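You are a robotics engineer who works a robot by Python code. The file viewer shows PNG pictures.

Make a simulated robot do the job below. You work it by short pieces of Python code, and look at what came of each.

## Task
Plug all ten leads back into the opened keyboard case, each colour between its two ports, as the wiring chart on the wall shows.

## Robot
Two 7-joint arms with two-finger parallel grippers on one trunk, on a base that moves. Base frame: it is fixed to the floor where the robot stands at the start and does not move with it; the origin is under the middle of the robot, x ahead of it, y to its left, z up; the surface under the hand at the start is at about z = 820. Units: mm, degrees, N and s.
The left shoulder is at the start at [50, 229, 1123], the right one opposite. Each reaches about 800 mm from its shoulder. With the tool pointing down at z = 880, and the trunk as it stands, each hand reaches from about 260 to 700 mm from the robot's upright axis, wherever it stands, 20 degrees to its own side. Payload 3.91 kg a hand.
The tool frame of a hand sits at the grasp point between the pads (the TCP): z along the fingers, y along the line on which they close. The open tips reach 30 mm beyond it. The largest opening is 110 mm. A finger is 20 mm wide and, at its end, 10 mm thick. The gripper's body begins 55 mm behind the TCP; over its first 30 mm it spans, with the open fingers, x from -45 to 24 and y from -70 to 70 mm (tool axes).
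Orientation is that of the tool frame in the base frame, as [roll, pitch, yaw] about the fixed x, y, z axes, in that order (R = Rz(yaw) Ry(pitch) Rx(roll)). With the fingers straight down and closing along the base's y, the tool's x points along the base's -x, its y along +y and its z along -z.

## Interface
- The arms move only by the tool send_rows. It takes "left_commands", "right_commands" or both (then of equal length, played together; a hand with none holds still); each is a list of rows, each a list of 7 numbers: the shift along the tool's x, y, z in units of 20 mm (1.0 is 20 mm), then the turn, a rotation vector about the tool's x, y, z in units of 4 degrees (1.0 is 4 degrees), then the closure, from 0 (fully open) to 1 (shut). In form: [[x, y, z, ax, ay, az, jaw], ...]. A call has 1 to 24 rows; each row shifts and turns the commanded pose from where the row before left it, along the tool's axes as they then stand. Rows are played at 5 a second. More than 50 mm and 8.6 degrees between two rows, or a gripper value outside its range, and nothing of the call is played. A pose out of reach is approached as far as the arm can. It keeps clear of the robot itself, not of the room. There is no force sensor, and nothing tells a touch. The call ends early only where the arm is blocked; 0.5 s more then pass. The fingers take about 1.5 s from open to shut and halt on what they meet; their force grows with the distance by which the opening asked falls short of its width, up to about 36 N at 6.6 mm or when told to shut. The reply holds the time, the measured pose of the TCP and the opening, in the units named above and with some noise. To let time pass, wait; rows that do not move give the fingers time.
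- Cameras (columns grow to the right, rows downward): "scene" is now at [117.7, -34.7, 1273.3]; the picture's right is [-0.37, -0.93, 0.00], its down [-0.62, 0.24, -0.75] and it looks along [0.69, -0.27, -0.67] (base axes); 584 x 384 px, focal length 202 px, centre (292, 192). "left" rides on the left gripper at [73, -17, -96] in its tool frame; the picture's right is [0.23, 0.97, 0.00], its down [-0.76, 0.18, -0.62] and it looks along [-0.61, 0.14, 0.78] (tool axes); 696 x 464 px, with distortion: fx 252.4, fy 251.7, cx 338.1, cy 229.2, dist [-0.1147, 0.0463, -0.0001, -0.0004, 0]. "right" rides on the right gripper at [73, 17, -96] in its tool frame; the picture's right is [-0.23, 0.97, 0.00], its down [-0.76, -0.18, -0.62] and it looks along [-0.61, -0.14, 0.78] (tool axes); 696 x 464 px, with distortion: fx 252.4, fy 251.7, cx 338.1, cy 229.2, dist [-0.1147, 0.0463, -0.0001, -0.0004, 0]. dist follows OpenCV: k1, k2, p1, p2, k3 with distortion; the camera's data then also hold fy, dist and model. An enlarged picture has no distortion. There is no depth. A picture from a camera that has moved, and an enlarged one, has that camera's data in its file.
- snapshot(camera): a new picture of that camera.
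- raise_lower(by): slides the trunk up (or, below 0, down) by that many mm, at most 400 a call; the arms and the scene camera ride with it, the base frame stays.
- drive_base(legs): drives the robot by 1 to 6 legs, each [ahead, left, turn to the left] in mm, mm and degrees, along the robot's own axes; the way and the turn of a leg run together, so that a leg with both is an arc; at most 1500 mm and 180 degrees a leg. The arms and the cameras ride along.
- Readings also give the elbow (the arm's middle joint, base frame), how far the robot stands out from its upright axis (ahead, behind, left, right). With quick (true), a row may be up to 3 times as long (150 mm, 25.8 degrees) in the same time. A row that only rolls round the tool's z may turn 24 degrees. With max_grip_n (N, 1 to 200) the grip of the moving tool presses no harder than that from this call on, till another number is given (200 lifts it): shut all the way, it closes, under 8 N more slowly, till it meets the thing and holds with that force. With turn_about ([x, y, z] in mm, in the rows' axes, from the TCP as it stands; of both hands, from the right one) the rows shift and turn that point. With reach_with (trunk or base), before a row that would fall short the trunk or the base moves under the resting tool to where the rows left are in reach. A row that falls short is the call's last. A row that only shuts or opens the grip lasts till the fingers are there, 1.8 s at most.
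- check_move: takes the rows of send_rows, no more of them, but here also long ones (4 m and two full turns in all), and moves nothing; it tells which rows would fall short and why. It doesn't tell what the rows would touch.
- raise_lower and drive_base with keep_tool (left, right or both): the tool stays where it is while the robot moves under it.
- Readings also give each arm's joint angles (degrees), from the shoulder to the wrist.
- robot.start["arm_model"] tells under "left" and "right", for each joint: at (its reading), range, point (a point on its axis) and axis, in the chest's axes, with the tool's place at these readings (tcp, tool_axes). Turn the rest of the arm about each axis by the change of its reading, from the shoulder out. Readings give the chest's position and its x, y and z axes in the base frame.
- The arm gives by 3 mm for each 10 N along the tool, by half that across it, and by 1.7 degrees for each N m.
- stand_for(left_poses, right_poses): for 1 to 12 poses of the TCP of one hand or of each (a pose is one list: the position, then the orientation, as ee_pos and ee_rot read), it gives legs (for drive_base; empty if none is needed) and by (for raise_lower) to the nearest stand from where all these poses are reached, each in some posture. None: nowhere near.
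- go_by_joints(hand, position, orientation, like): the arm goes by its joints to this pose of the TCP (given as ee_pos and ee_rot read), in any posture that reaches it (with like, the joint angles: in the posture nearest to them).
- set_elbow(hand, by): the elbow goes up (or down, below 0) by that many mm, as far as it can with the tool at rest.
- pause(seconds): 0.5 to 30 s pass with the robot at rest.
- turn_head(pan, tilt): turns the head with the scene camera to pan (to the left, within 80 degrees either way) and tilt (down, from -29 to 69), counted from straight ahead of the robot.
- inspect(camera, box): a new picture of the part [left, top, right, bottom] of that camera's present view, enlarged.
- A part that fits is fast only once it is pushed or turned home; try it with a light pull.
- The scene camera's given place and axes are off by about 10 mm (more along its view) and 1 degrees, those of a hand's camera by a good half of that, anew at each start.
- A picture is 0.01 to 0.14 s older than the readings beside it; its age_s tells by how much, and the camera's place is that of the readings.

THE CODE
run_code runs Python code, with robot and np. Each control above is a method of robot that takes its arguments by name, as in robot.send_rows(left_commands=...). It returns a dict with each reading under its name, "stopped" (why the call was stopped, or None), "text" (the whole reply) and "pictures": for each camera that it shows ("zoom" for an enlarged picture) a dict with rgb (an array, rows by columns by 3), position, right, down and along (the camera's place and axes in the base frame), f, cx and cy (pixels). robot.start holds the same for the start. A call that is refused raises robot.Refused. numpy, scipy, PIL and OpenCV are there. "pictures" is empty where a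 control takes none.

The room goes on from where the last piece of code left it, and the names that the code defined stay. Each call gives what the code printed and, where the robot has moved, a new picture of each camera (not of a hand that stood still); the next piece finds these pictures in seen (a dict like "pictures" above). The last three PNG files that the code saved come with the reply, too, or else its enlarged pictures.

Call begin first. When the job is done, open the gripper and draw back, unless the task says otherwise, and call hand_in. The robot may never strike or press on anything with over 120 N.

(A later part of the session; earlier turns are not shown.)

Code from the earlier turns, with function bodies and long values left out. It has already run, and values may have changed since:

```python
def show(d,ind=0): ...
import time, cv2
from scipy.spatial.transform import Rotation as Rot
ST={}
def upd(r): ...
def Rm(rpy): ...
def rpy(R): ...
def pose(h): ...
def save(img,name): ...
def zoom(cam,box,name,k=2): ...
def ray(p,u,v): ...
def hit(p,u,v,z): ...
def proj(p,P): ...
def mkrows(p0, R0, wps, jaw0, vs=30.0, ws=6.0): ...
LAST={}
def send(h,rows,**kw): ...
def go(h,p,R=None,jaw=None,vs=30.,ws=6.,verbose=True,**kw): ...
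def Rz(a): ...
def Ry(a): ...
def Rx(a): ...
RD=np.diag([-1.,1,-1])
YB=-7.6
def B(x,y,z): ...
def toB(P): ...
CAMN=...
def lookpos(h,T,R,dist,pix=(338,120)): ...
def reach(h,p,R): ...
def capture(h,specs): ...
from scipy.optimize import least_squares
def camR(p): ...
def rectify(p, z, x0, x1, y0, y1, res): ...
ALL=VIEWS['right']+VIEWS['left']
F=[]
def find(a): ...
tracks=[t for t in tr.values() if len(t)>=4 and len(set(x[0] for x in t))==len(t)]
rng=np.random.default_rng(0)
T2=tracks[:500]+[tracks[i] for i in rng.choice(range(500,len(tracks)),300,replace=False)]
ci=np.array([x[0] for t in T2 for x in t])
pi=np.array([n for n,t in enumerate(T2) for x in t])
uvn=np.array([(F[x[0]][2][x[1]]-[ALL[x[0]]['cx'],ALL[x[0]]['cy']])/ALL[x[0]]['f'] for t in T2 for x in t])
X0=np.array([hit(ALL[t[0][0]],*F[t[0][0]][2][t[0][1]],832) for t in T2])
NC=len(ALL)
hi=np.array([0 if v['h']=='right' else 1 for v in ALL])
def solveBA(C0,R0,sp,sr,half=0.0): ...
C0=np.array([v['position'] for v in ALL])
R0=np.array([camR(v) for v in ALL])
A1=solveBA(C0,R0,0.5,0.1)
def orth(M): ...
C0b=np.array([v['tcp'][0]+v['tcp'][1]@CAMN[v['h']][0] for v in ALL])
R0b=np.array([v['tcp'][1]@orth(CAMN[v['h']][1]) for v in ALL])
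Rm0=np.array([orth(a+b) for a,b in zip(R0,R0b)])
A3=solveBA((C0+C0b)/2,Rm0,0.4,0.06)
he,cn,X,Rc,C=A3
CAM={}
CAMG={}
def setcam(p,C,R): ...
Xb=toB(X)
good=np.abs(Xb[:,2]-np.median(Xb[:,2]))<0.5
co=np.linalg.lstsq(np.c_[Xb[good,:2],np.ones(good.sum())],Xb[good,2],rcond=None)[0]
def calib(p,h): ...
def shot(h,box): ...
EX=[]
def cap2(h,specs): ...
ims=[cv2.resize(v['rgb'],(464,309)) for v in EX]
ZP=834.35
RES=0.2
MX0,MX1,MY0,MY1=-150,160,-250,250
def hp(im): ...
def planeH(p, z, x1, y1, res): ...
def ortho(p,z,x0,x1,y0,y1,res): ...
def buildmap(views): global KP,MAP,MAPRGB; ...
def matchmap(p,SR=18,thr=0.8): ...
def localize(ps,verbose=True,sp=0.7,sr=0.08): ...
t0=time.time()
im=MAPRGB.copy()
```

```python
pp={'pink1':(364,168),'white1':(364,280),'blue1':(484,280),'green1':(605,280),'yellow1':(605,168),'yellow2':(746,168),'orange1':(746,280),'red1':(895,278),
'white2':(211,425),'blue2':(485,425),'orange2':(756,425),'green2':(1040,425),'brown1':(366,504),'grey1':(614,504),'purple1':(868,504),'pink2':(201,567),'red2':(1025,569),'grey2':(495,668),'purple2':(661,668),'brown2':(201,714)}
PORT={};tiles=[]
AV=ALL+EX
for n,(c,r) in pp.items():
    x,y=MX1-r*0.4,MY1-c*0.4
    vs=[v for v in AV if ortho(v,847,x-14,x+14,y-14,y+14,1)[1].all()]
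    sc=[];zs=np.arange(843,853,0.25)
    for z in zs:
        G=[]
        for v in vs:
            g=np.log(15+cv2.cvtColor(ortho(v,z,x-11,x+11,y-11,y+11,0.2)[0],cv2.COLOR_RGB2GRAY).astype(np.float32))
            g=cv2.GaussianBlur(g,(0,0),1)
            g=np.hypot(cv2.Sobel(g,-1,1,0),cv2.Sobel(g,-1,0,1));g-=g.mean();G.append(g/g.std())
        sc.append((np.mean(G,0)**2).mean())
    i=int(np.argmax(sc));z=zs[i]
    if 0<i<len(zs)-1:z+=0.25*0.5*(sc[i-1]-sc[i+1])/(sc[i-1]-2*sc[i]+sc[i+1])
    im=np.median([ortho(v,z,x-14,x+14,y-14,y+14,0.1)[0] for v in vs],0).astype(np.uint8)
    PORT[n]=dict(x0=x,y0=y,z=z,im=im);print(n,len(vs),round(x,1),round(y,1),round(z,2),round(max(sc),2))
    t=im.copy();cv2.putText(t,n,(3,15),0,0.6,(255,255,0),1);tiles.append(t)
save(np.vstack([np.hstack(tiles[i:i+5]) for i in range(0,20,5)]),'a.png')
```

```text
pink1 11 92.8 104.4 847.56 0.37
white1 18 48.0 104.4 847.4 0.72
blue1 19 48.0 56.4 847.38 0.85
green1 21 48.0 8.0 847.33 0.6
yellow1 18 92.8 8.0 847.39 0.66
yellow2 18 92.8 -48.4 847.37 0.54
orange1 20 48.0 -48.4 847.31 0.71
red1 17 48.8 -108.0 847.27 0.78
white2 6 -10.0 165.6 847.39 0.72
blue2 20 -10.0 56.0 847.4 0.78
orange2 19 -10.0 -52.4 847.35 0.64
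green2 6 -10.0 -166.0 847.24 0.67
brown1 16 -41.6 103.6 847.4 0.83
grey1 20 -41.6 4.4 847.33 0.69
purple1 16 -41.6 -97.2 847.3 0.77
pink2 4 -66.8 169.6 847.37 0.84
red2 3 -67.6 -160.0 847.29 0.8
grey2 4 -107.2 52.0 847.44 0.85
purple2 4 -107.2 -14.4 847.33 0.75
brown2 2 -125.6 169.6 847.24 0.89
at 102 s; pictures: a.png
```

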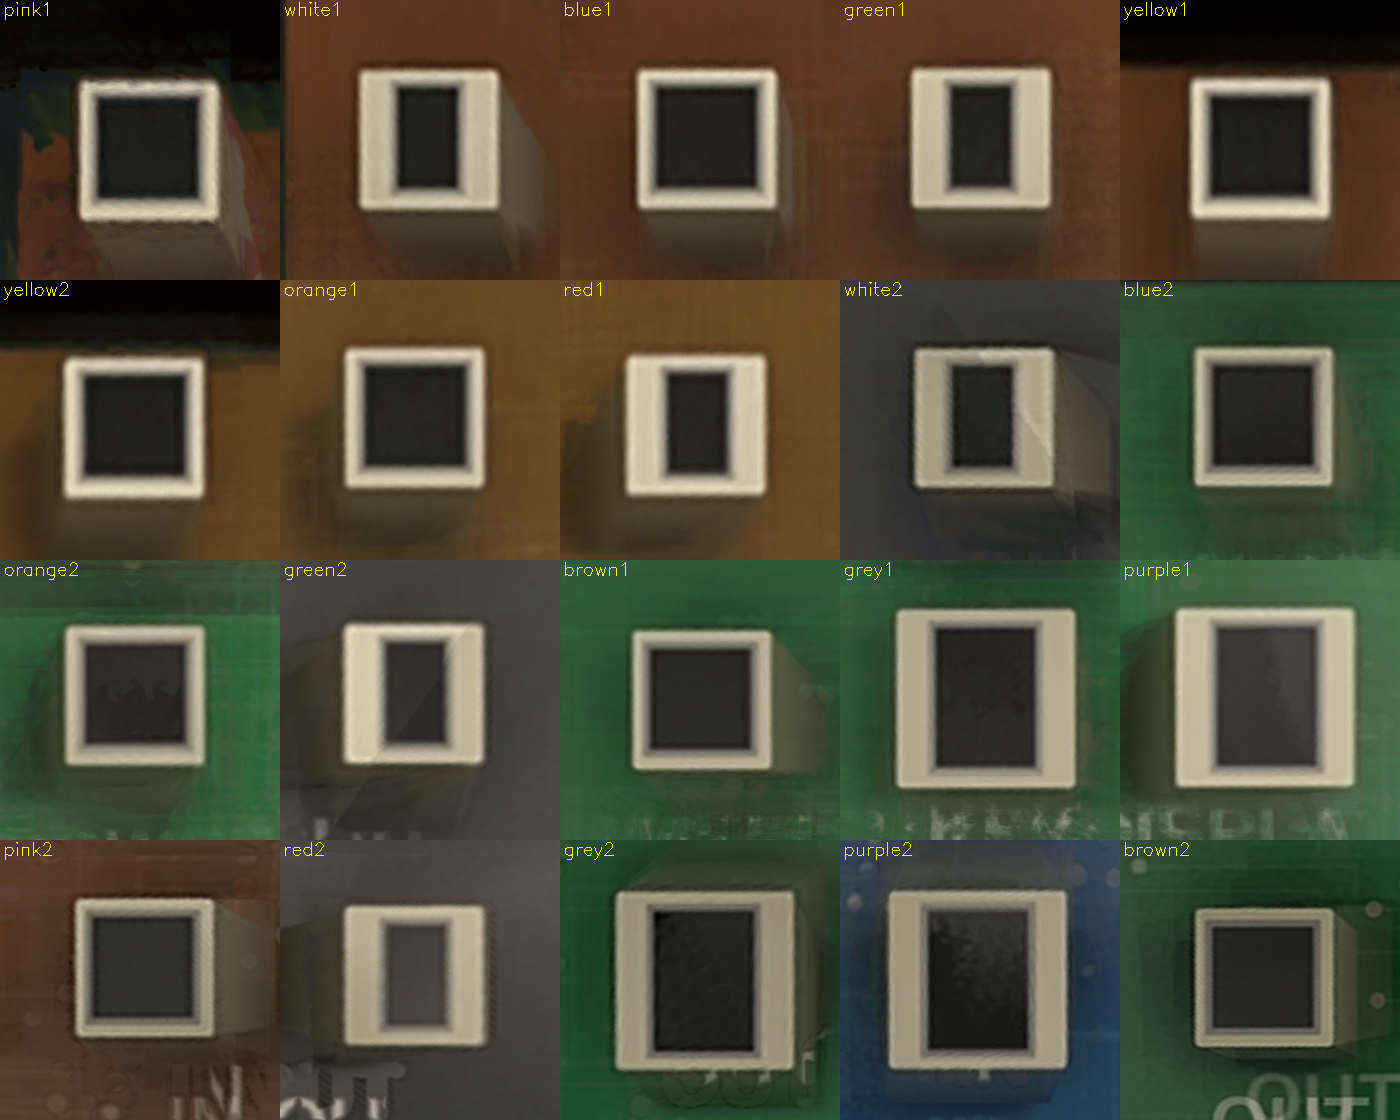

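```python
for n,d in PORT.items():
    g=np.log(15+cv2.cvtColor(d['im'],cv2.COLOR_RGB2GRAY).astype(np.float32))
    big=n[:-1] in('grey','purple');ho=(14,10) if big else ((10,6) if n[:-1] in('white','green','red') else (10,10));ou=18 if big else 14
    N=int(ou*10+20);yy,xx=np.mgrid[:N,:N]-(N-1)/2
    t=((np.abs(yy)<ou*5)&(np.abs(xx)<ou*5)).astype(np.float32)-((np.abs(yy)<ho[0]*5+3)&(np.abs(xx)<ho[1]*5+3))
    f=lambda a:cv2.Laplacian(cv2.GaussianBlur(a,(0,0),4),-1)
    s=cv2.matchTemplate(f(g),f(t),cv2.TM_CCOEFF_NORMED);i,j=np.unravel_index(s.argmax(),s.shape)
    d['x']=d['x0']+14-(i+(N-1)/2)*0.1;d['y']=d['y0']+14-(j+(N-1)/2)*0.1;d['hole']=ho;d['out']=ou
    print(n,round(d['x'],2),round(d['y'],2),round(float(s.max()),2))
ZT=847.35
def mosaic(h,box,nx,ny):
    # several enlarged tiles of one view
    l,t,r,b=box;out=[]
    for j in range(ny):
        for i in range(nx):
            out.append(shot(h,[l+(r-l)*i/nx,t+(b-t)*j/ny,l+(r-l)*(i+1)/nx,t+(b-t)*(j+1)/ny]))
    return out
def topdown(ps,z,x0,x1,y0,y1,res,grid=20):
    acc=None
    if isinstance(ps,dict):ps=[ps]
    for p in ps:
        im,m=ortho(p,z,x0,x1,y0,y1,res)
        if acc is None:acc=np.zeros_like(im)
        acc[m>0]=im[m>0]
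    if grid:
        for x in range(int(np.ceil(x0/grid))*grid,int(x1),grid):
            r=int(round((x1-x)/res));cv2.line(acc,(0,r),(12,r),(255,255,0),1);cv2.putText(acc,str(x),(14,r+4),0,0.42,(255,255,0),1)
            for y in range(int(np.ceil(y0/grid))*grid,int(y1),grid):
                cv2.circle(acc,(int(round((y1-y)/res)),r),1,(255,255,0),-1)
        for y in range(int(np.ceil(y0/grid))*grid,int(y1),grid):
            c=int(round((y1-y)/res));cv2.line(acc,(c,0),(c,12),(255,255,0),1);cv2.putText(acc,str(y),(c-14,26),0,0.42,(255,255,0),1)
    return acc
R=Rz(YB)@Ry(-5)@RD
go('right',lookpos('right',B(-10,-400,830),R,300),R);upd(robot.pause(seconds=0.7))
TR1=mosaic('right',[120,0,560,290],2,2)
save(topdown(TR1,830,-200,250,-620,-230,0.4),'a.png')
```

```text
pink1 91.85 103.55 0.84
white1 48.15 103.55 0.85
blue1 48.25 55.75 0.87
green1 48.25 7.95 0.88
yellow1 92.05 7.95 0.83
yellow2 92.15 -47.75 0.84
orange1 48.35 -47.85 0.88
red1 48.35 -107.55 0.85
white2 -9.75 165.25 0.87
blue2 -9.55 55.75 0.87
orange2 -9.45 -51.85 0.88
green2 -9.35 -165.35 0.9
brown1 -41.55 103.55 0.89
grey1 -41.45 3.85 0.86
purple1 -41.25 -97.75 0.87
pink2 -65.55 169.25 0.88
red2 -67.15 -159.45 0.92
grey2 -107.25 51.55 0.84
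purple2 -107.05 -14.15 0.83
brown2 -125.25 169.25 0.86
right [ 554.7 -616.2 1022. ] [180.0, 4.4, 172.5] err [-1.24  0.98 -0.14] 0.61 w 110.0 q [97.7, 53.2, -86.1, 69.0, -90.5, 96.8, -164.1]
at 104 s; pictures: scene, right, a.png
```

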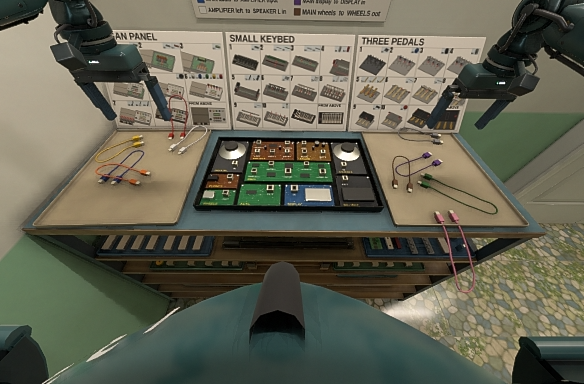

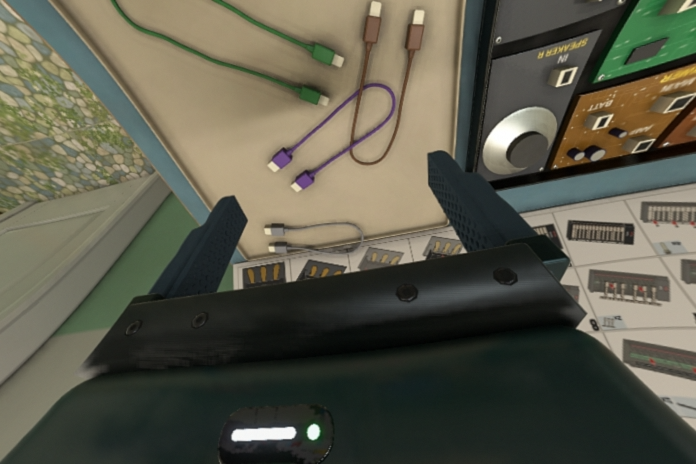

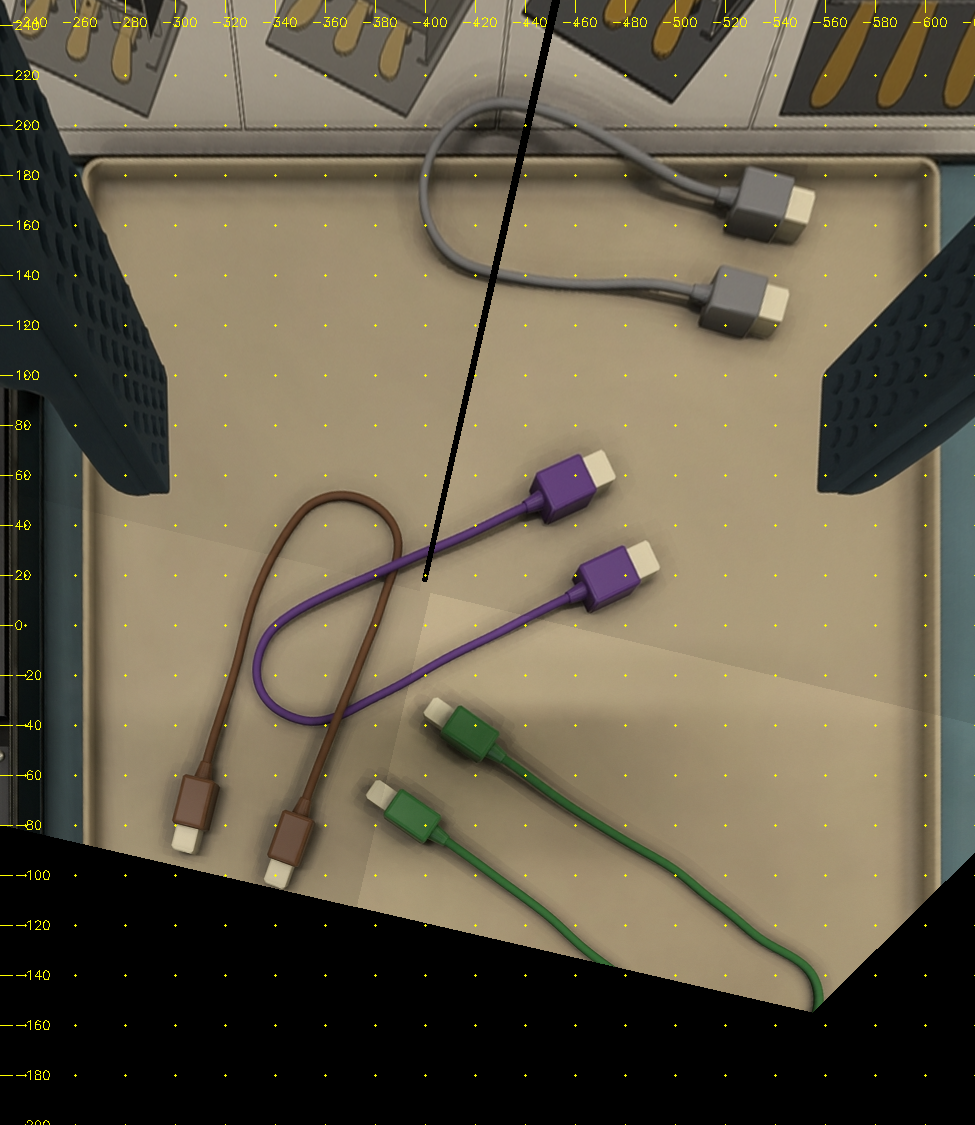

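```python
def mosaic(h,box,nx,ny,ov=6):
    l,t,r,b=box;out=[]
    for j in range(ny):
        for i in range(nx):
            out.append(shot(h,[max(0,l+(r-l)*i/nx-ov),max(0,t+(b-t)*j/ny-ov),min(696,l+(r-l)*(i+1)/nx+ov),min(464,t+(b-t)*(j+1)/ny+ov)]))
    return out
R=Rz(YB)@Ry(-20)@RD
p=lookpos('left',B(70,430,830),R,310);print(p,reach('left',p,R))
go('left',p,R);upd(robot.pause(seconds=0.7))
TL1=mosaic('left',[120,0,560,290],2,2)
save(topdown(TL1,830,-120,330,230,660,0.4),'a.png')
R=Rz(YB)@RD
p=lookpos('right',B(-150,-430,830),R,300);print(p,reach('right',p,R))
go('right',p,R);upd(robot.pause(seconds=0.7))
TR2=mosaic('right',[120,0,560,290],2,2)
save(topdown(TR2,830,-300,100,-640,-230,0.4),'b.png')
```

```text
[ 690.65  201.32 1018.21] every row is in reach
left [ 694.9  200.6 1018. ] [179.7, 20.0, 172.1] err [ 4.25 -0.72 -0.21] 0.34 w 109.9 q [101.0, 58.5, -93.5, 73.3, -91.4, 77.9, -165.2]
[ 429.88 -630.62 1023.28] every row is in reach
right [ 430.9 -631.8 1022.1] [-179.6, 0.3, 172.4] err [ 1.02 -1.18 -1.18] 0.50 w 110.0 q [101.0, 74.2, -87.5, 95.4, -86.2, 102.7, -158.2]
at 108 s; pictures: scene, right, left, a.png, b.png
```

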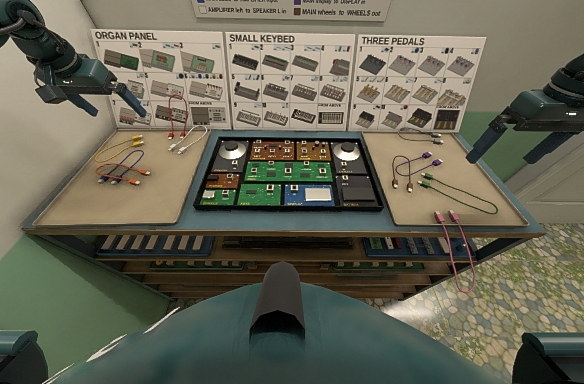

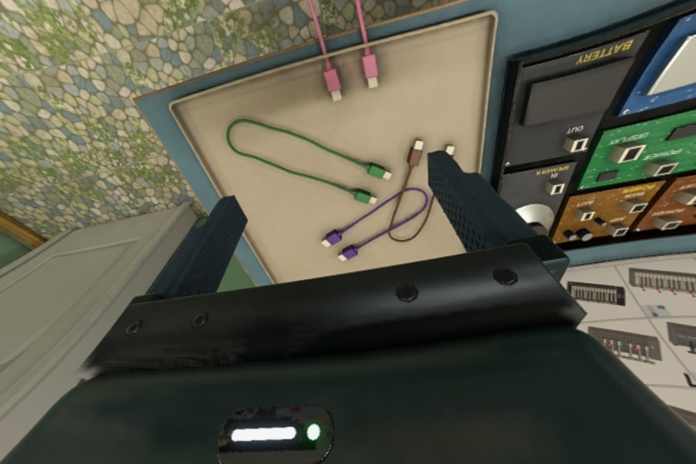

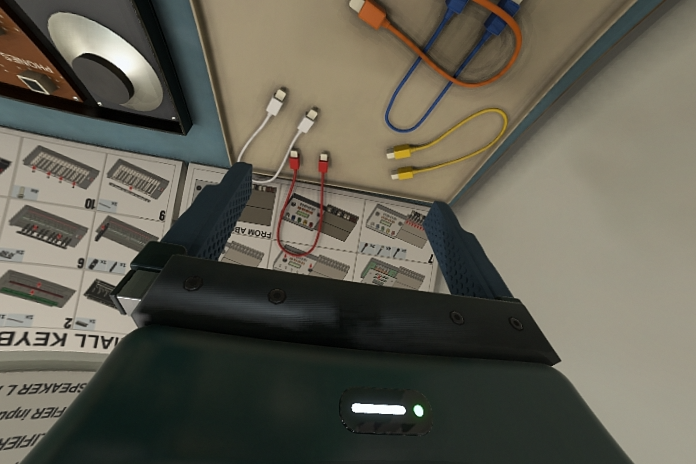

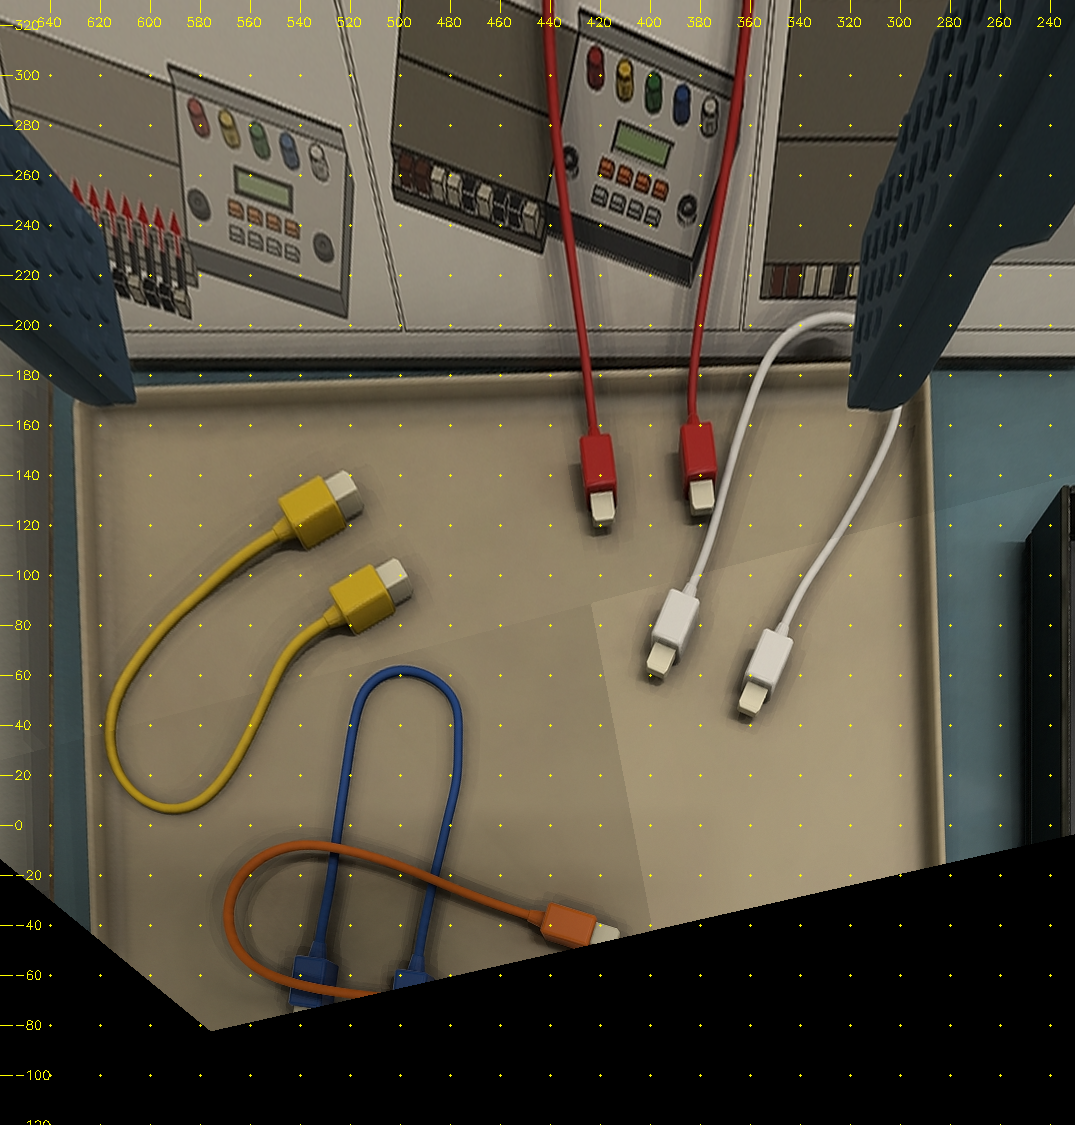

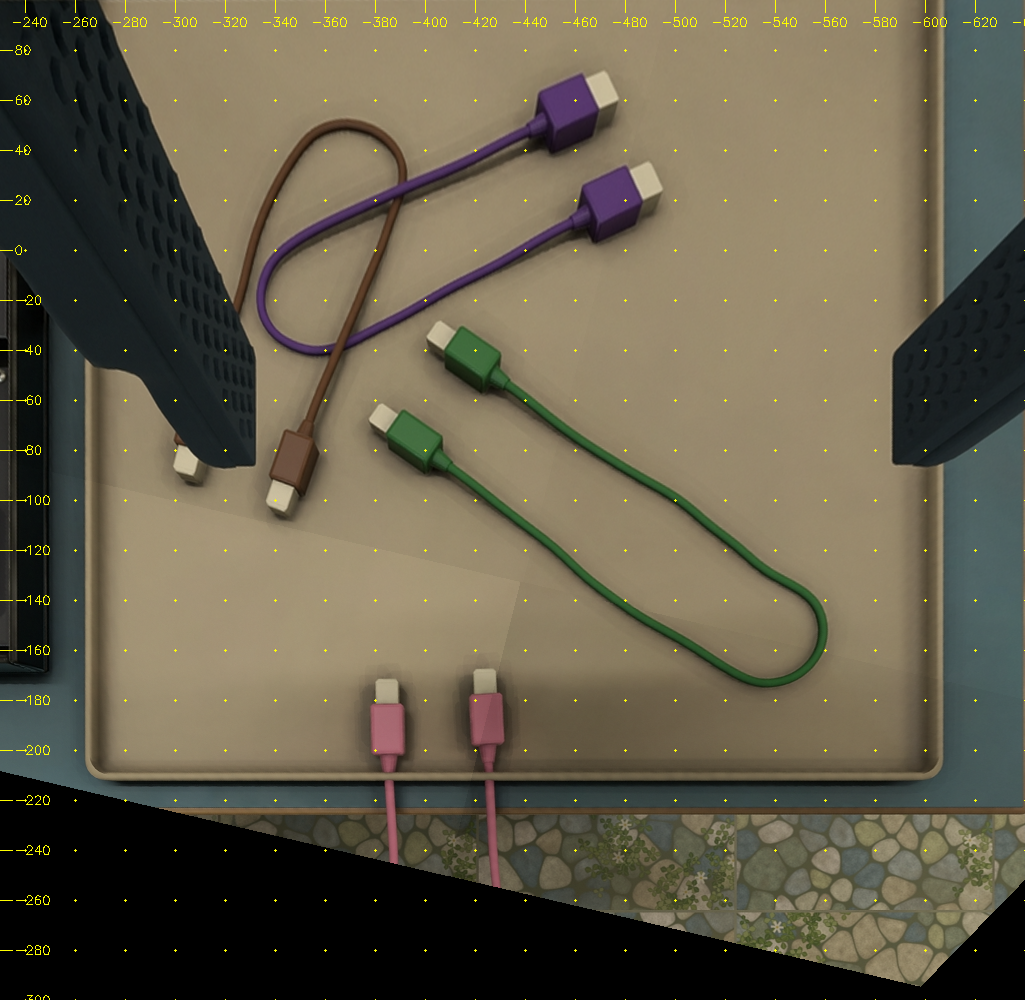

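```python
AM=robot.start['arm_model']
KIN={}
for h in AM:
    m=AM[h];ax=np.array(m['axis']);ax/=np.linalg.norm(ax,axis=1)[:,None]
    KIN[h]=dict(at=np.array(m['at']),pt=np.array(m['point']),ax=ax,tcp=np.array(m['tcp']),R=orth(np.array(m['tool_axes']).T),lim=np.array(m['range']))
def rod(a,t):
    c,s=np.cos(t),np.sin(t);x,y,z=a
    return c*np.eye(3)+s*np.array([[0,-z,y],[z,0,-x],[-y,x,0]])+(1-c)*np.outer(a,a)
def chest():
    return np.array(ST['chest position'],float),orth(np.array(ST['chest axes']).T)
def fk(h,q,ch=None):
    k=KIN[h];t,R=ch if ch is not None else chest();pts=[];axs=[]
    d=np.radians(np.asarray(q)-k['at'])
    for i in range(7):
        pts.append(R@k['pt'][i]+t);axs.append(R@k['ax'][i])
        Ri=rod(k['ax'][i],d[i]);t=t+R@(k['pt'][i]-Ri@k['pt'][i]);R=R@Ri
    return R@k['tcp']+t,R@k['R'],np.array(pts),np.array(axs)
def ik(h,p,R,q0,ch=None,it=60,margin=3):
    k=KIN[h];q=np.array(q0,float);lo,hi_=k['lim'][:,0]+margin,k['lim'][:,1]-margin
    ch=ch if ch is not None else chest()
    for _ in range(it):
        P,Q,pts,axs=fk(h,q,ch)
        e=np.r_[p-P,200*Rot.from_matrix(R@Q.T).as_rotvec()]
        if np.linalg.norm(e)<0.3:return q,0
        J=np.vstack([np.cross(axs,P-pts).T,200*axs.T])
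        if np.linalg.norm(e)>80:e=e*80/np.linalg.norm(e)
        free=np.ones(7,bool)
        for _2 in range(3):
            Jf=J*free;dq=np.degrees(Jf.T@np.linalg.solve(Jf@Jf.T+100*np.eye(6),e))
            bad=((q+dq<lo)|(q+dq>hi_))&free
            if not bad.any():break
            free&=~bad
        q=np.clip(q+dq,lo,hi_)
    return q,np.linalg.norm(e)
for h in KIN:
    P,R,pts,_=fk(h,ST[h+'_joint angles']);print(h,P-pose(h)[0],np.degrees(Rot.from_matrix(R@pose(h)[1].T).as_rotvec()),pts[3],ST[h+'_elbow'])
    P,R,pts,axs=fk(h,np.zeros(7),(np.zeros(3),np.eye(3)));print(P,R,pts,axs,sep='\n')
R=Rz(YB)@Ry(-10)@RD
go('right',lookpos('right',B(-70,-380,830),R,200),R);upd(robot.pause(seconds=0.7))
def zoomat(h,P,half=58,name=None,k=1.5):
    # enlarged picture centred on a world point
    if h=='scene':
        p=robot.snapshot(camera=h)['pictures'][h];W,H=584,384
    else:
        Pt,Rt=pose(h);Rc_=Rt@CAM[h][1];W,H=696,464
        p=dict(position=Pt+Rt@CAM[h][0],right=Rc_[:,0],down=Rc_[:,1],along=Rc_[:,2],f=252.4,fy=251.7,cx=338.1,cy=229.2,dist=[-0.1147,0.0463,-0.0001,-0.0004,0])
    u,v=proj(p,P)[0];hv=half*H/W
    u=np.clip(u,half,W-half);v=np.clip(v,hv,H-hv)
    box=[int(round(b)) for b in(u-half,v-hv,u+half,v+hv)]
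    s=dict(robot.inspect(camera=h,box=box)['pictures']['zoom'])
    if h!='scene':s=calib(s,h)
    if name:save(cv2.resize(s['rgb'],None,fx=k,fy=k,interpolation=cv2.INTER_CUBIC),name)
    return s
z1=zoomat('right',B(-80,-365,830),70,'a.png',2)
```

```text
left [-0.16 -1.23 -0.34] [-0.02  0.17 -0.03] [ 347.36  302.59 1159.52] [347.8, 304.0, 1159.3]
[  50.1   228.93 -800.13]
[[-1.  0. -0.]
 [ 0.  1. -0.]
 [ 0. -0. -1.]]
[[  50.    164.6     0.  ]
 [  50.    229.      0.  ]
 [  50.01  228.96  -93.  ]
 [  69.96  228.91 -310.04]
 [  49.99  228.97 -406.09]
 [  50.1   228.94 -610.13]
 [  50.14  228.94 -665.13]]
[[ 0. -1.  0.]
 [ 1.  0.  0.]
 [-0.  0.  1.]
 [ 0. -1.  0.]
 [-0.  0.  1.]
 [ 0. -1.  0.]
 [ 0.  0.  1.]]
right [ 0.4  -0.27 -0.09] [0.04 0.12 0.04] [ 142.98 -683.45 1144.42] [141.2, -681.3, 1145.5]
[  49.89 -229.   -800.  ]
[[-1.  0. -0.]
 [ 0.  1. -0.]
 [ 0. -0. -1.]]
[[  50.   -164.6     0.  ]
 [  50.   -229.      0.  ]
 [  50.   -228.97  -92.98]
 [  69.96 -228.95 -309.98]
 [  49.95 -228.97 -406.01]
 [  49.92 -228.99 -610.  ]
 [  49.91 -229.   -665.  ]]
[[ 0. -1.  0.]
 [-1.  0.  0.]
 [-0.  0. -1.]
 [-0. -1. -0.]
 [-0.  0. -1.]
 [-0. -1.  0.]
 [-0. -0. -1.]]
right [ 523.4 -598.1  928.3] [179.7, 10.0, 172.1] err [-0.29  0.37 -0.77] 0.39 w 110.0 q [89.0, 63.5, -90.1, 88.6, -94.5, 79.8, -154.1]
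at 110 s; pictures: scene, right, a.png
```

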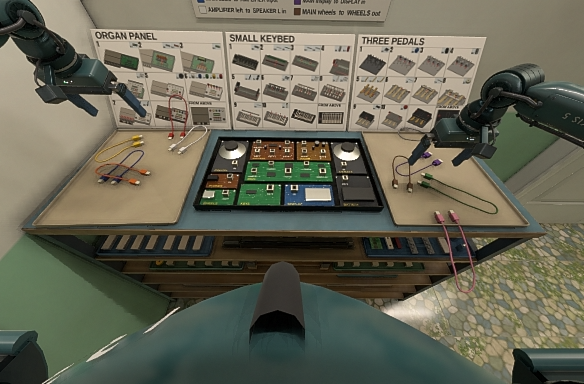

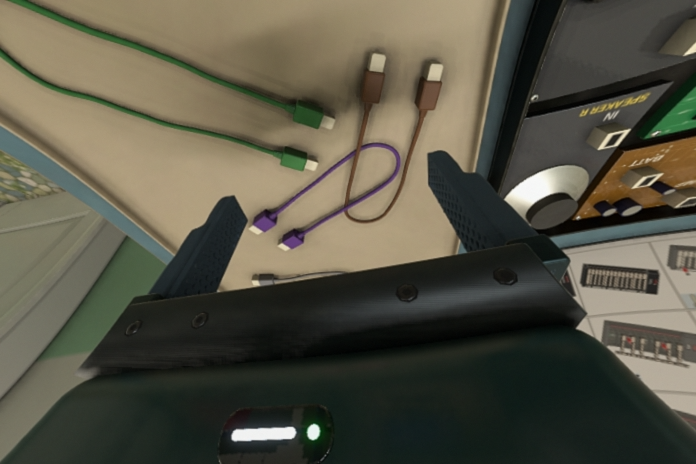

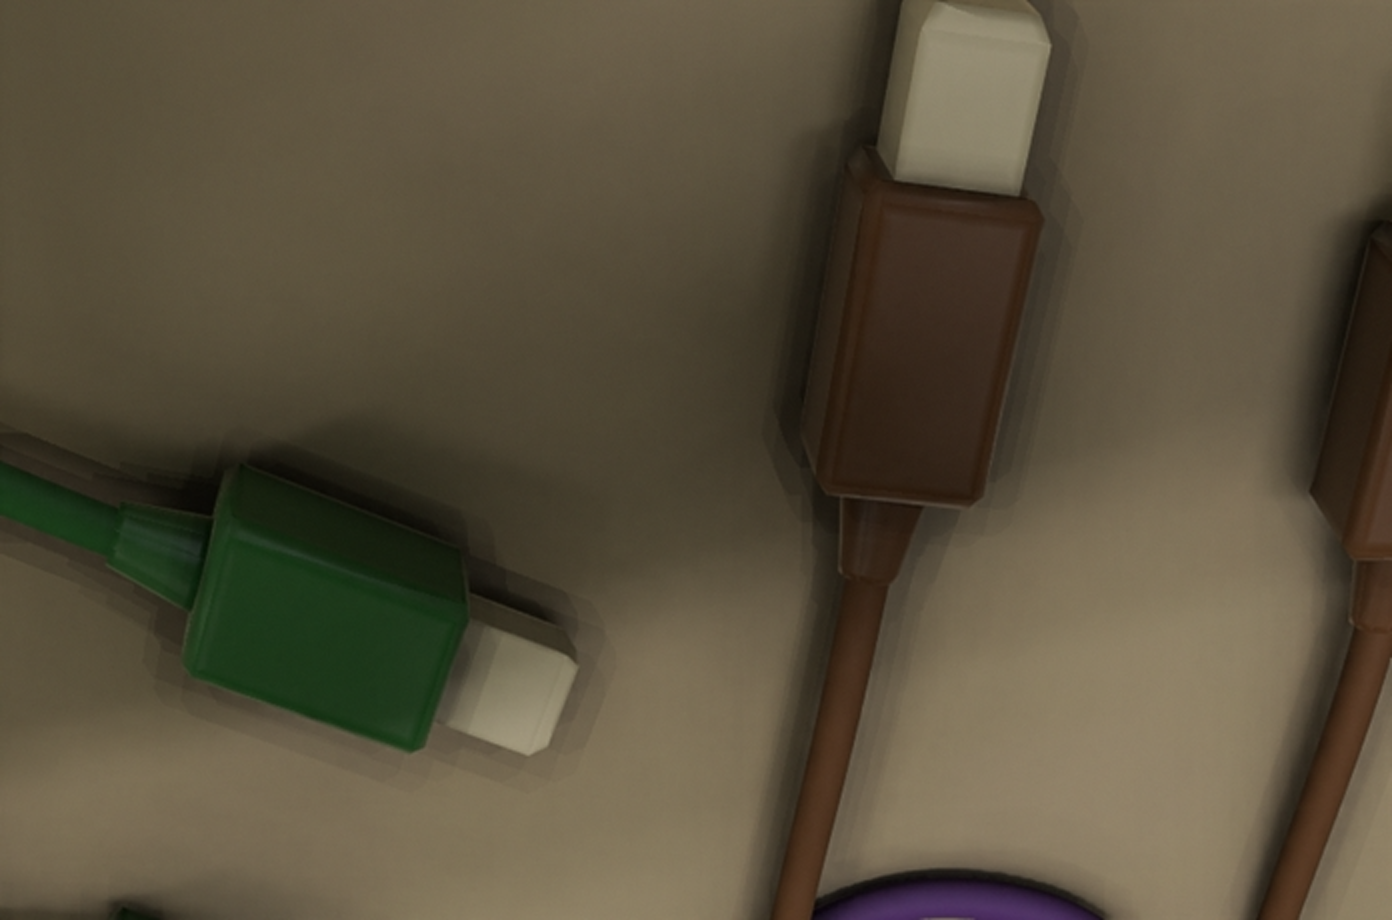

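```python
# plug frame: origin at shoulder, z to the tip, x = long side of tip
DIM={'sq':dict(bx=13.,by=13.,bl=20.,tx=9.5,ty=9.5,tl=11.,ch=1.2,cl=2.,bv=1.),
     'fl':dict(bx=13.,by=13.,bl=20.,tx=9.5,ty=5.5,tl=11.,ch=1.2,cl=2.,bv=1.),
     'bg':dict(bx=17.,by=17.,bl=20.,tx=13.5,ty=9.5,tl=11.,ch=1.2,cl=2.,bv=1.)}
KIND=dict(pink='sq',blue='sq',yellow='sq',orange='sq',brown='sq',white='fl',green='fl',red='fl',grey='bg',purple='bg')
SG=[(1,1),(1,-1),(-1,-1),(-1,1)]
def parts(d):
    a,b,l,v=d['bx']/2,d['by']/2,d['bl'],d['bv']
    body=[]
    for sx,sy in SG:
        for z0,z1 in((0,-v),(-l,-l+v)):
            body+=[(sx*(a-v),sy*(b-v),z0),(sx*a,sy*(b-v),z1),(sx*(a-v),sy*b,z1)]
    a,b=d['tx']/2,d['ty']/2;tip=[]
    for sx,sy in SG:tip+=[(sx*a,sy*b,0),(sx*a,sy*b,d['tl']-d['cl']),(sx*(a-d['ch']),sy*(b-d['ch']),d['tl'])]
    t=np.arange(10)*np.pi/5
    boot=np.vstack([np.c_[3*np.cos(t),3*np.sin(t),-l+0*t],np.c_[2*np.cos(t),2*np.sin(t),-l-6+0*t]])
    return [np.array(body),np.array(tip),boot]
def hull2(uv):return cv2.convexHull(uv.astype(np.float32),returnPoints=False,clockwise=False)[:,0]
def inside(poly,pts,m=0):
    return np.array([cv2.pointPolygonTest(poly.astype(np.float32),(float(a),float(b)),True)>m for a,b in pts],bool)
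def samples(p,o,R,d,occ=None,step=0.8):
    ps=parts(d);uvs=[proj(p,o+v@R.T) for v in ps];hs=[hull2(u) for u in uvs];cz=(R.T@(p['position']-o))[2]
    S=[]
    for k in(0,1):
        h=hs[k];cen=uvs[k].mean(0)
        for i,j in zip(h,np.roll(h,-1)):
            L=np.linalg.norm(ps[k][i]-ps[k][j]);e=uvs[k][j]-uvs[k][i];le=np.linalg.norm(e)
            if le<4:continue
            n=np.array([e[1],-e[0]])/le
            if n@(uvs[k][i]-cen)<0:n=-n
            m=max(1,int(min(L/step,le/3)));ts=(np.arange(m)+0.5)/m;pt=uvs[k][i]+ts[:,None]*e
            ok=np.ones(m,bool)
            if k==0 and cz>0:ok&=~inside(uvs[1][hs[1]],pt,-3)
            if k==1 and cz<0:ok&=~inside(uvs[0][hs[0]],pt,-3)
            if k==0 and cz<-d['bl']:ok&=~inside(uvs[2][hs[2]],pt,-3)
            if occ is not None:ok&=~occ(p,o+(ps[k][i]+ts[:,None]*(ps[k][j]-ps[k][i]))@R.T)
            hh,ww=p['rgb'].shape[:2];ok&=(pt[:,0]>4)&(pt[:,0]<ww-4)&(pt[:,1]>4)&(pt[:,1]<hh-4)
            S+=[(k,i,j,t,n[0],n[1]) for t in ts[ok]]
    return np.array(S).reshape(-1,6)
def spts(S,d):
    ps=parts(d);V=np.vstack(ps[:2]);off=np.where(S[:,0]==0,0,len(ps[0]))
    a=V[(S[:,1]+off).astype(int)];b=V[(S[:,2]+off).astype(int)]
    return a+S[:,3:4]*(b-a)
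def feat(p):
    if 'feat' not in p:
        l=np.log(cv2.GaussianBlur(p['rgb'].astype(np.float32),(0,0),0.9)+12);m=l.mean(2,keepdims=True)
        p['feat']=np.concatenate([m*0.8,(l-m)*2.0],2).astype(np.float32)
    return p['feat']
def search(p,uv,n,rg):
    s=np.arange(-rg-1,rg+1.01,0.5);tt=np.c_[-n[:,1],n[:,0]];prof=0
    for a in(-1.5,0,1.5):
        mx=(uv[:,0:1]+n[:,0:1]*s+a*tt[:,0:1]).astype(np.float32);my=(uv[:,1:2]+n[:,1:2]*s+a*tt[:,1:2]).astype(np.float32)
        prof=prof+cv2.remap(feat(p),mx,my,cv2.INTER_LINEAR,borderMode=cv2.BORDER_REPLICATE)/3
    g=np.linalg.norm(prof[:,4:]-prof[:,:-4],axis=2);s=s[2:-2]
    gw=np.minimum(g,0.35+0.2*g)*np.exp(-0.5*(s/(rg*0.9))**2)
    i=gw.argmax(1);ar=np.arange(len(i));i2=np.clip(i,1,len(s)-2)
    a,b,c=g[ar,i2-1],g[ar,i2],g[ar,i2+1];den=a-2*b+c
    ds=np.where(den<-1e-6,np.clip(0.5*(a-c)/np.minimum(den,-1e-6),-1,1),0)*0.5
    return s[i2]+ds,np.clip((b-0.04)/0.15,0,1)
def fitplug(views,o,R,d,ranges=(2.5,2,1.5,1,0.7,0.5,0.4),prior=None,occ=None,free=(),verbose=True):
    o=np.array(o,float);R=R.copy();d=dict(d)
    for rg in ranges:
        obs=[]
        for p in views:
            S=samples(p,o,R,d,occ)
            if len(S)<5:continue
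            sc=p['f']/((o-p['position'])@p['along']);uv=proj(p,o+spts(S,d)@R.T)
            ds,w=search(p,uv,S[:,4:],max(2,np.ceil(rg*sc)));obs.append((p,S,uv+ds[:,None]*S[:,4:],w,sc))
        def un(x):
            dd=dict(d)
            for k,nm in enumerate(free):
                for q in nm.split('+'):dd[q]=d[q]+x[6+k]
            return o+x[:3],Rot.from_rotvec(np.radians(x[3:6])).as_matrix()@R,dd
        def er(x):
            o2,R2,d2=un(x)
            return np.concatenate([((proj(p,o2+spts(S,d2)@R2.T)-t)*S[:,4:]).sum(1)/sc for p,S,t,w,sc in obs])
        w0=np.concatenate([ob[3]*min(1,ob[4]/5) for ob in obs]);x=np.zeros(6+len(free));w=w0.copy()
        for _ in range(3):
            f=lambda x:np.r_[er(x)*w/0.25,x*0.1,(prior(*un(x)[:2]) if prior else [])]
            sol=least_squares(f,x);x=sol.x;e=er(x);w=w0/(1+(e/(0.4*rg))**2)
        o,R,d=un(x)
    q=float((w0*(np.abs(e)<0.25)).sum()/max(1e-9,w0.sum()))
    if verbose:print('fit n',len(e),'inl %.2f'%q,'med %.3f'%np.median(np.abs(e)),'sd',np.sqrt(np.diag(np.linalg.inv(sol.jac.T@sol.jac)))[:6])
    return o,R,d,q
def overlay(p,plugs,size=460,mm=28,centre=None,extra=None):
    c3=centre if centre is not None else plugs[0][0]-4*plugs[0][1][:,2]
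    c=proj(p,c3)[0];sc=p['f']/((c3-p['position'])@p['along']);k=size/(2*mm*sc)
    A=np.array([[k,0,size/2-k*c[0]],[0,k,size/2-k*c[1]]])
    im=cv2.warpAffine(p['rgb'],A,(size,size),flags=cv2.INTER_CUBIC)
    g=np.clip(110/max(1,im[im.sum(2)>0].mean()),1,2.2) if im.any() else 1
    im=np.clip(im*g,0,255).astype(np.uint8)
    T=lambda P:np.round((proj(p,P)@A[:,:2].T+A[:,2])*16).astype(np.int32)
    for o,R,d in plugs:
        S=samples(p,o,R,d,step=1.0)
        if len(S):
            for u in T(o+spts(S,d)@R.T):cv2.circle(im,(int(u[0]),int(u[1])),18,(0,255,255),-1,cv2.LINE_AA,4)
    for poly in extra or []:cv2.polylines(im,[T(poly)],True,(255,0,255),1,cv2.LINE_AA,4)
    return im
def flatR(ang):
    # lying plug, tip heading ang (deg, bench frame); x horizontal, y up
    z=Rz(YB+ang)@np.array([1.,0,0]);y=np.array([0,0,1.]);return np.c_[np.cross(y,z),y,z]
def best(ps,P):
    def sc(p):
        u,v=proj(p,P)[0];return min(u,696-u,v,460-v)
    return max(ps,key=sc)
ims=[]
for nm,(x,y,a) in dict(brown=(-94,-344,165),green=(-70,-387,57),purple=(26,-483,-66)).items():
    o=B(x,y,829.5+2*(nm=='purple'));vs=[best(TR1,o),best(TR2,o)]+([z1] if nm!='purple' else [])
    o,R,d,q=fitplug(vs,o,flatR(a),DIM[KIND[nm]],ranges=(3,2.5,2,1.5,1))
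    o,R,d,q=fitplug(vs,o,R,d,ranges=(1,1,.7,.5,.4),free=('bx','by','bl','tx','ty','tl'))
    print(nm,toB(o),(Rz(-YB)@R).T,{k:round(float(v),2) for k,v in d.items()})
    row=[overlay(v,[(o,R,d)],400) for v in vs]
    ims.append(np.hstack(row+[0*row[0]]*(3-len(row))))
save(np.vstack(ims),'a.png')
```

```text
fit n 287 inl 0.38 med 0.399 sd [0.16 0.05 0.37 0.69 1.01 0.29]
fit n 270 inl 0.75 med 0.139 sd [0.34 0.08 0.92 0.4  0.88 0.32]
brown [ -92.6  -343.22  823.56] [[-0.32 -0.94 -0.13]
 [-0.21 -0.06  0.98]
 [-0.92  0.34 -0.18]] {'bx': 11.25, 'by': 25.19, 'bl': 19.17, 'tx': 8.98, 'ty': 21.4, 'tl': 10.6, 'ch': 1.2, 'cl': 2.0, 'bv': 1.0}
fit n 262 inl 0.61 med 0.182 sd [0.09 0.07 0.22 0.59 0.64 0.34]
fit n 254 inl 0.83 med 0.052 sd [0.1  0.09 0.24 1.2  1.18 0.37]
green [ -70.99 -387.55  829.48] [[-0.81  0.57 -0.09]
 [-0.07  0.06  1.  ]
 [ 0.58  0.82 -0.01]] {'bx': 12.45, 'by': 13.66, 'bl': 19.51, 'tx': 9.31, 'ty': 4.02, 'tl': 10.48, 'ch': 1.2, 'cl': 2.0, 'bv': 1.0}
fit n 116 inl 0.40 med 0.401 sd [0.5  0.4  0.82 1.6  1.56 0.85]
fit n 110 inl 0.67 med 0.164 sd [0.8  0.95 1.91 6.33 2.58 1.96]
purple [  26.24 -482.42  822.62] [[ 0.88  0.42  0.22]
 [-0.07 -0.35  0.93]
 [ 0.47 -0.84 -0.28]] {'bx': 16.4, 'by': 13.25, 'bl': 18.54, 'tx': 12.83, 'ty': 8.82, 'tl': 13.58, 'ch': 1.2, 'cl': 2.0, 'bv': 1.0}
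at 110 s; pictures: a.png
```

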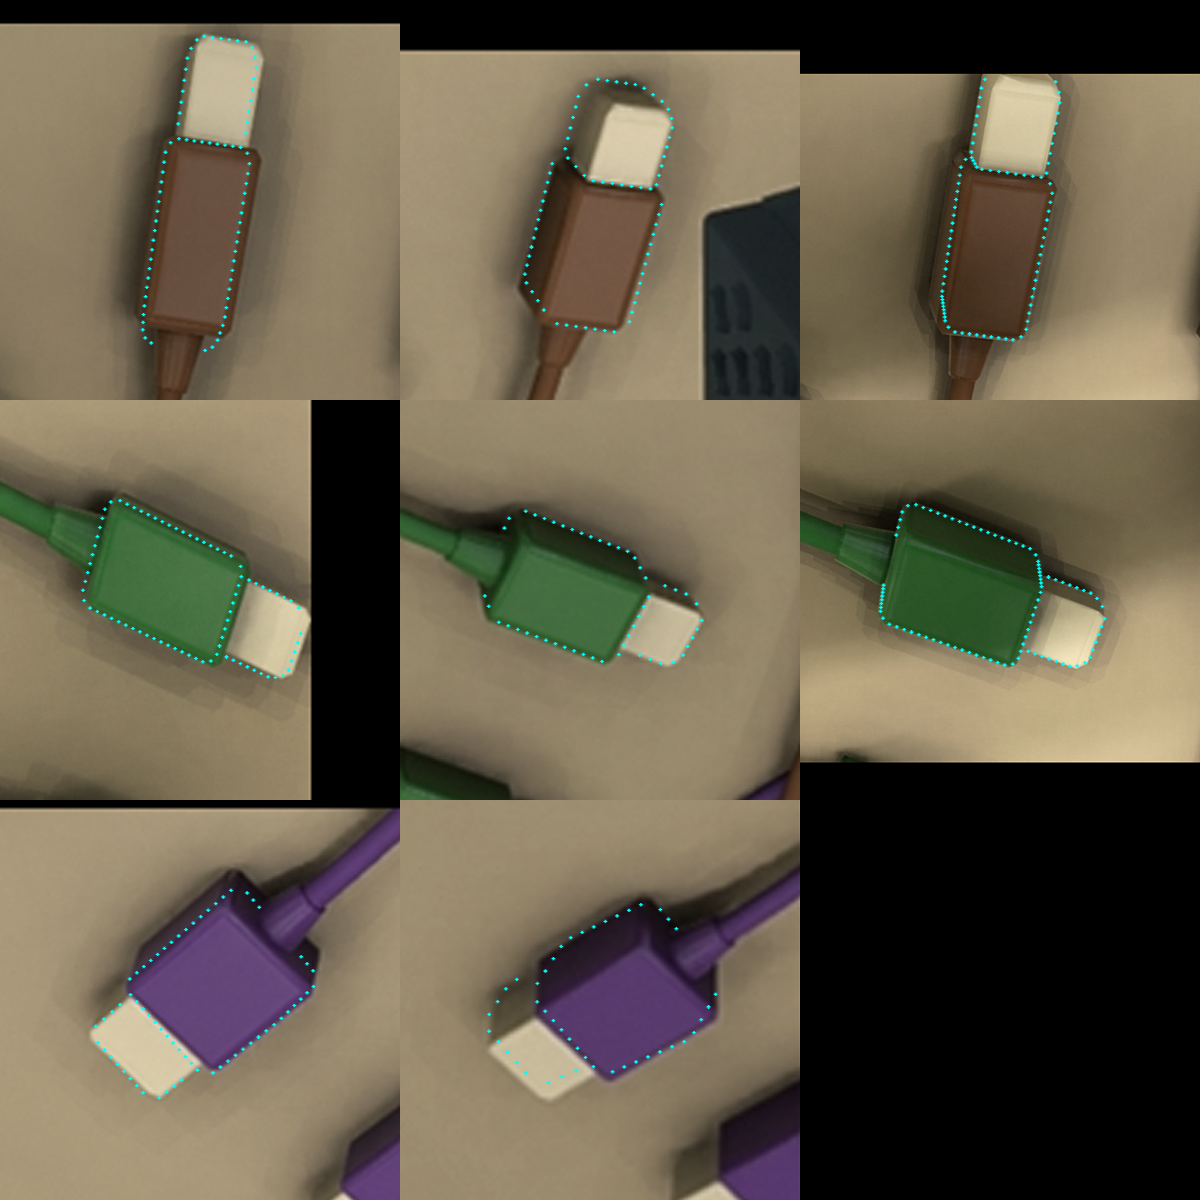

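```python
go('right',B(-150,-300,1030),Rz(YB)@RD)
R=Rz(YB-90)@RD
p=B(-150,-60,1010);print(reach('right',p,R))
go('right',p,R,jaw=0.85)
upd(robot.turn_head(pan=-10,tilt=30))
def toolview(ps,h,y,x0,x1,z0,z1,res,grid=10):
    P,R=pose(h)
    if isinstance(ps,dict):ps=[ps]
    xs=np.arange(x0,x1,res);zs=np.arange(z0,z1,res);X,Z=np.meshgrid(xs,zs)
    W=P+np.c_[X.ravel(),np.full(X.size,y),Z.ravel()]@R.T;acc=np.zeros(X.shape+(3,),np.uint8)
    for p in ps:
        uv=proj(p,W).reshape(X.shape+(2,)).astype(np.float32)
        im=cv2.remap(p['rgb'],uv[...,0],uv[...,1],cv2.INTER_CUBIC);m=im.sum(2)>0;acc[m]=im[m]
    acc=(255*(acc/255.)**0.6).astype(np.uint8)
    for x in range(int(np.ceil(x0/grid))*grid,int(x1),grid):
        c=int((x-x0)/res)
        if x%(2*grid)==0:cv2.putText(acc,str(x),(c-10,14),0,0.4,(255,255,0),1)
        for z in range(int(np.ceil(z0/grid))*grid,int(z1),grid):
            r=int((z-z0)/res);cv2.circle(acc,(c,r),1,(255,255,0),-1)
            if z%(2*grid)==0:cv2.putText(acc,str(z),(0,r+4),0,0.4,(255,255,0),1)
    return acc
Rl=Rz(YB-20)@Ry(-45)@RD
pl=lookpos('left',B(-150,-60,1070),Rl,330);print(toB(pl),reach('left',pl,Rl))
```

```text
right [ 452.1 -501.3 1030.9] [-180.0, 0.1, 172.4] err [0.46 1.23 0.9 ] 0.10 w 110.0 q [100.6, 61.5, -85.6, 104.8, -81.5, 101.9, -135.6]
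every row is in reach
right [ 484.1 -264.1 1012.5] [-179.7, 0.4, 82.7] err [0.72 0.53 2.5 ] 0.58 w 16.4 q [102.6, 25.2, -91.7, 98.7, -78.0, 92.3, -16.6]
[-306.51   -5.02 1218.36] left hand would fall short: row 9, 10 (row 9: the arm would meet the robot's body; short by 5.0 mm and 0.0 degrees; the last pose is in reach with the trunk moved by -250.0 mm; with reach_with the robot looks for a place from which the rows are in reach)
at 117 s; pictures: scene, right
```

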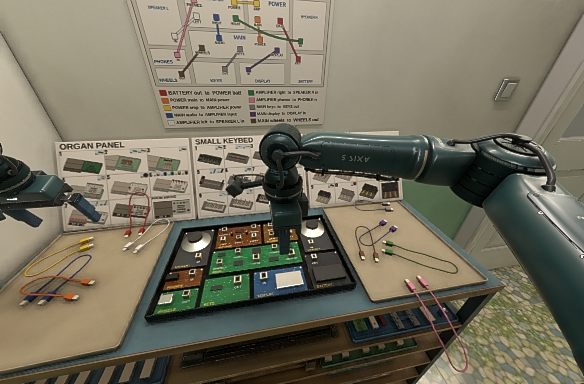

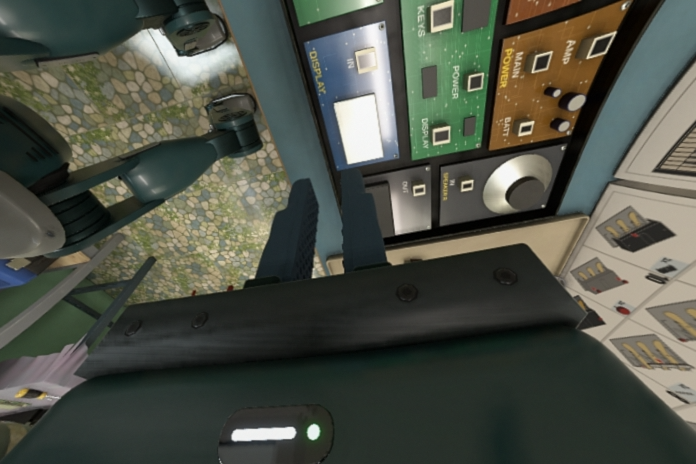

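```python
p=calib(LAST['right'],'right')
for (u,v) in[(228,33),(259,122)]:print([toB(hit(p,u,v,z)) for z in(50,100,150)])
R=Rz(YB)@Ry(30)@Rz(-90)@RD
p=B(-230,0,1030);print(reach('right',p,R))
go('right',p,R)
upd(robot.turn_head(pan=0,tilt=35))
P,R=pose('right')
s=zoomat('scene',P+R@[20,0,-80],150);print(R.T@(s['position']-P))
save(toolview(s,'right',0,-100,160,-240,60,0.33),'a.png')
s=zoomat('scene',P+R@[0,0,10],50)
save(toolview(s,'right',-13,-40,40,-40,45,0.12,5),'b.png')
```

```text
Traceback (most recent call last):
  File "code23", line 2, in <module>
    p=calib(LAST['right'],'right')
            ~~~~^^^^^^^^^
KeyError: 'right'
at 117 s; pictures: none, as the robot has not moved
```

```python
p=calib(seen['right'],'right')
for (u,v) in[(228,33),(259,122)]:print([toB(hit(p,u,v,z)) for z in(50,100,150)])
R=Rz(YB)@Ry(30)@Rz(-90)@RD
p=B(-230,0,1030);t=reach('right',p,R);print(t)
if t.startswith('every'):go('right',p,R)
upd(robot.turn_head(pan=0,tilt=35))
P,R=pose('right')
s=zoomat('scene',P+R@[20,0,-80],150);print(R.T@(s['position']-P))
save(toolview(s,'right',0,-100,160,-240,60,0.33),'a.png')
s=zoomat('scene',P+R@[0,0,10],50)
save(toolview(s,'right',-13,-40,40,-40,45,0.12,5),'b.png')
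```

```text
[array([-491.12,  106.67,   50.  ]), array([-473.97,  102.06,  100.  ]), array([-456.81,   97.45,  150.  ])]
[array([-506.06, -202.52,   50.  ]), array([-488.2 , -192.51,  100.  ]), array([-470.35, -182.5 ,  150.  ])]
every row is in reach
right [ 410.5 -194.4 1027.8] [-150.0, -0.2, 82.4] err [-1.52  0.18 -2.2 ] 0.20 w 16.4 q [97.4, 14.3, -86.9, 89.0, -53.4, 101.6, -10.4]
[   3.15 -323.26 -112.07]
at 119 s; pictures: scene, right, a.png, b.png
```

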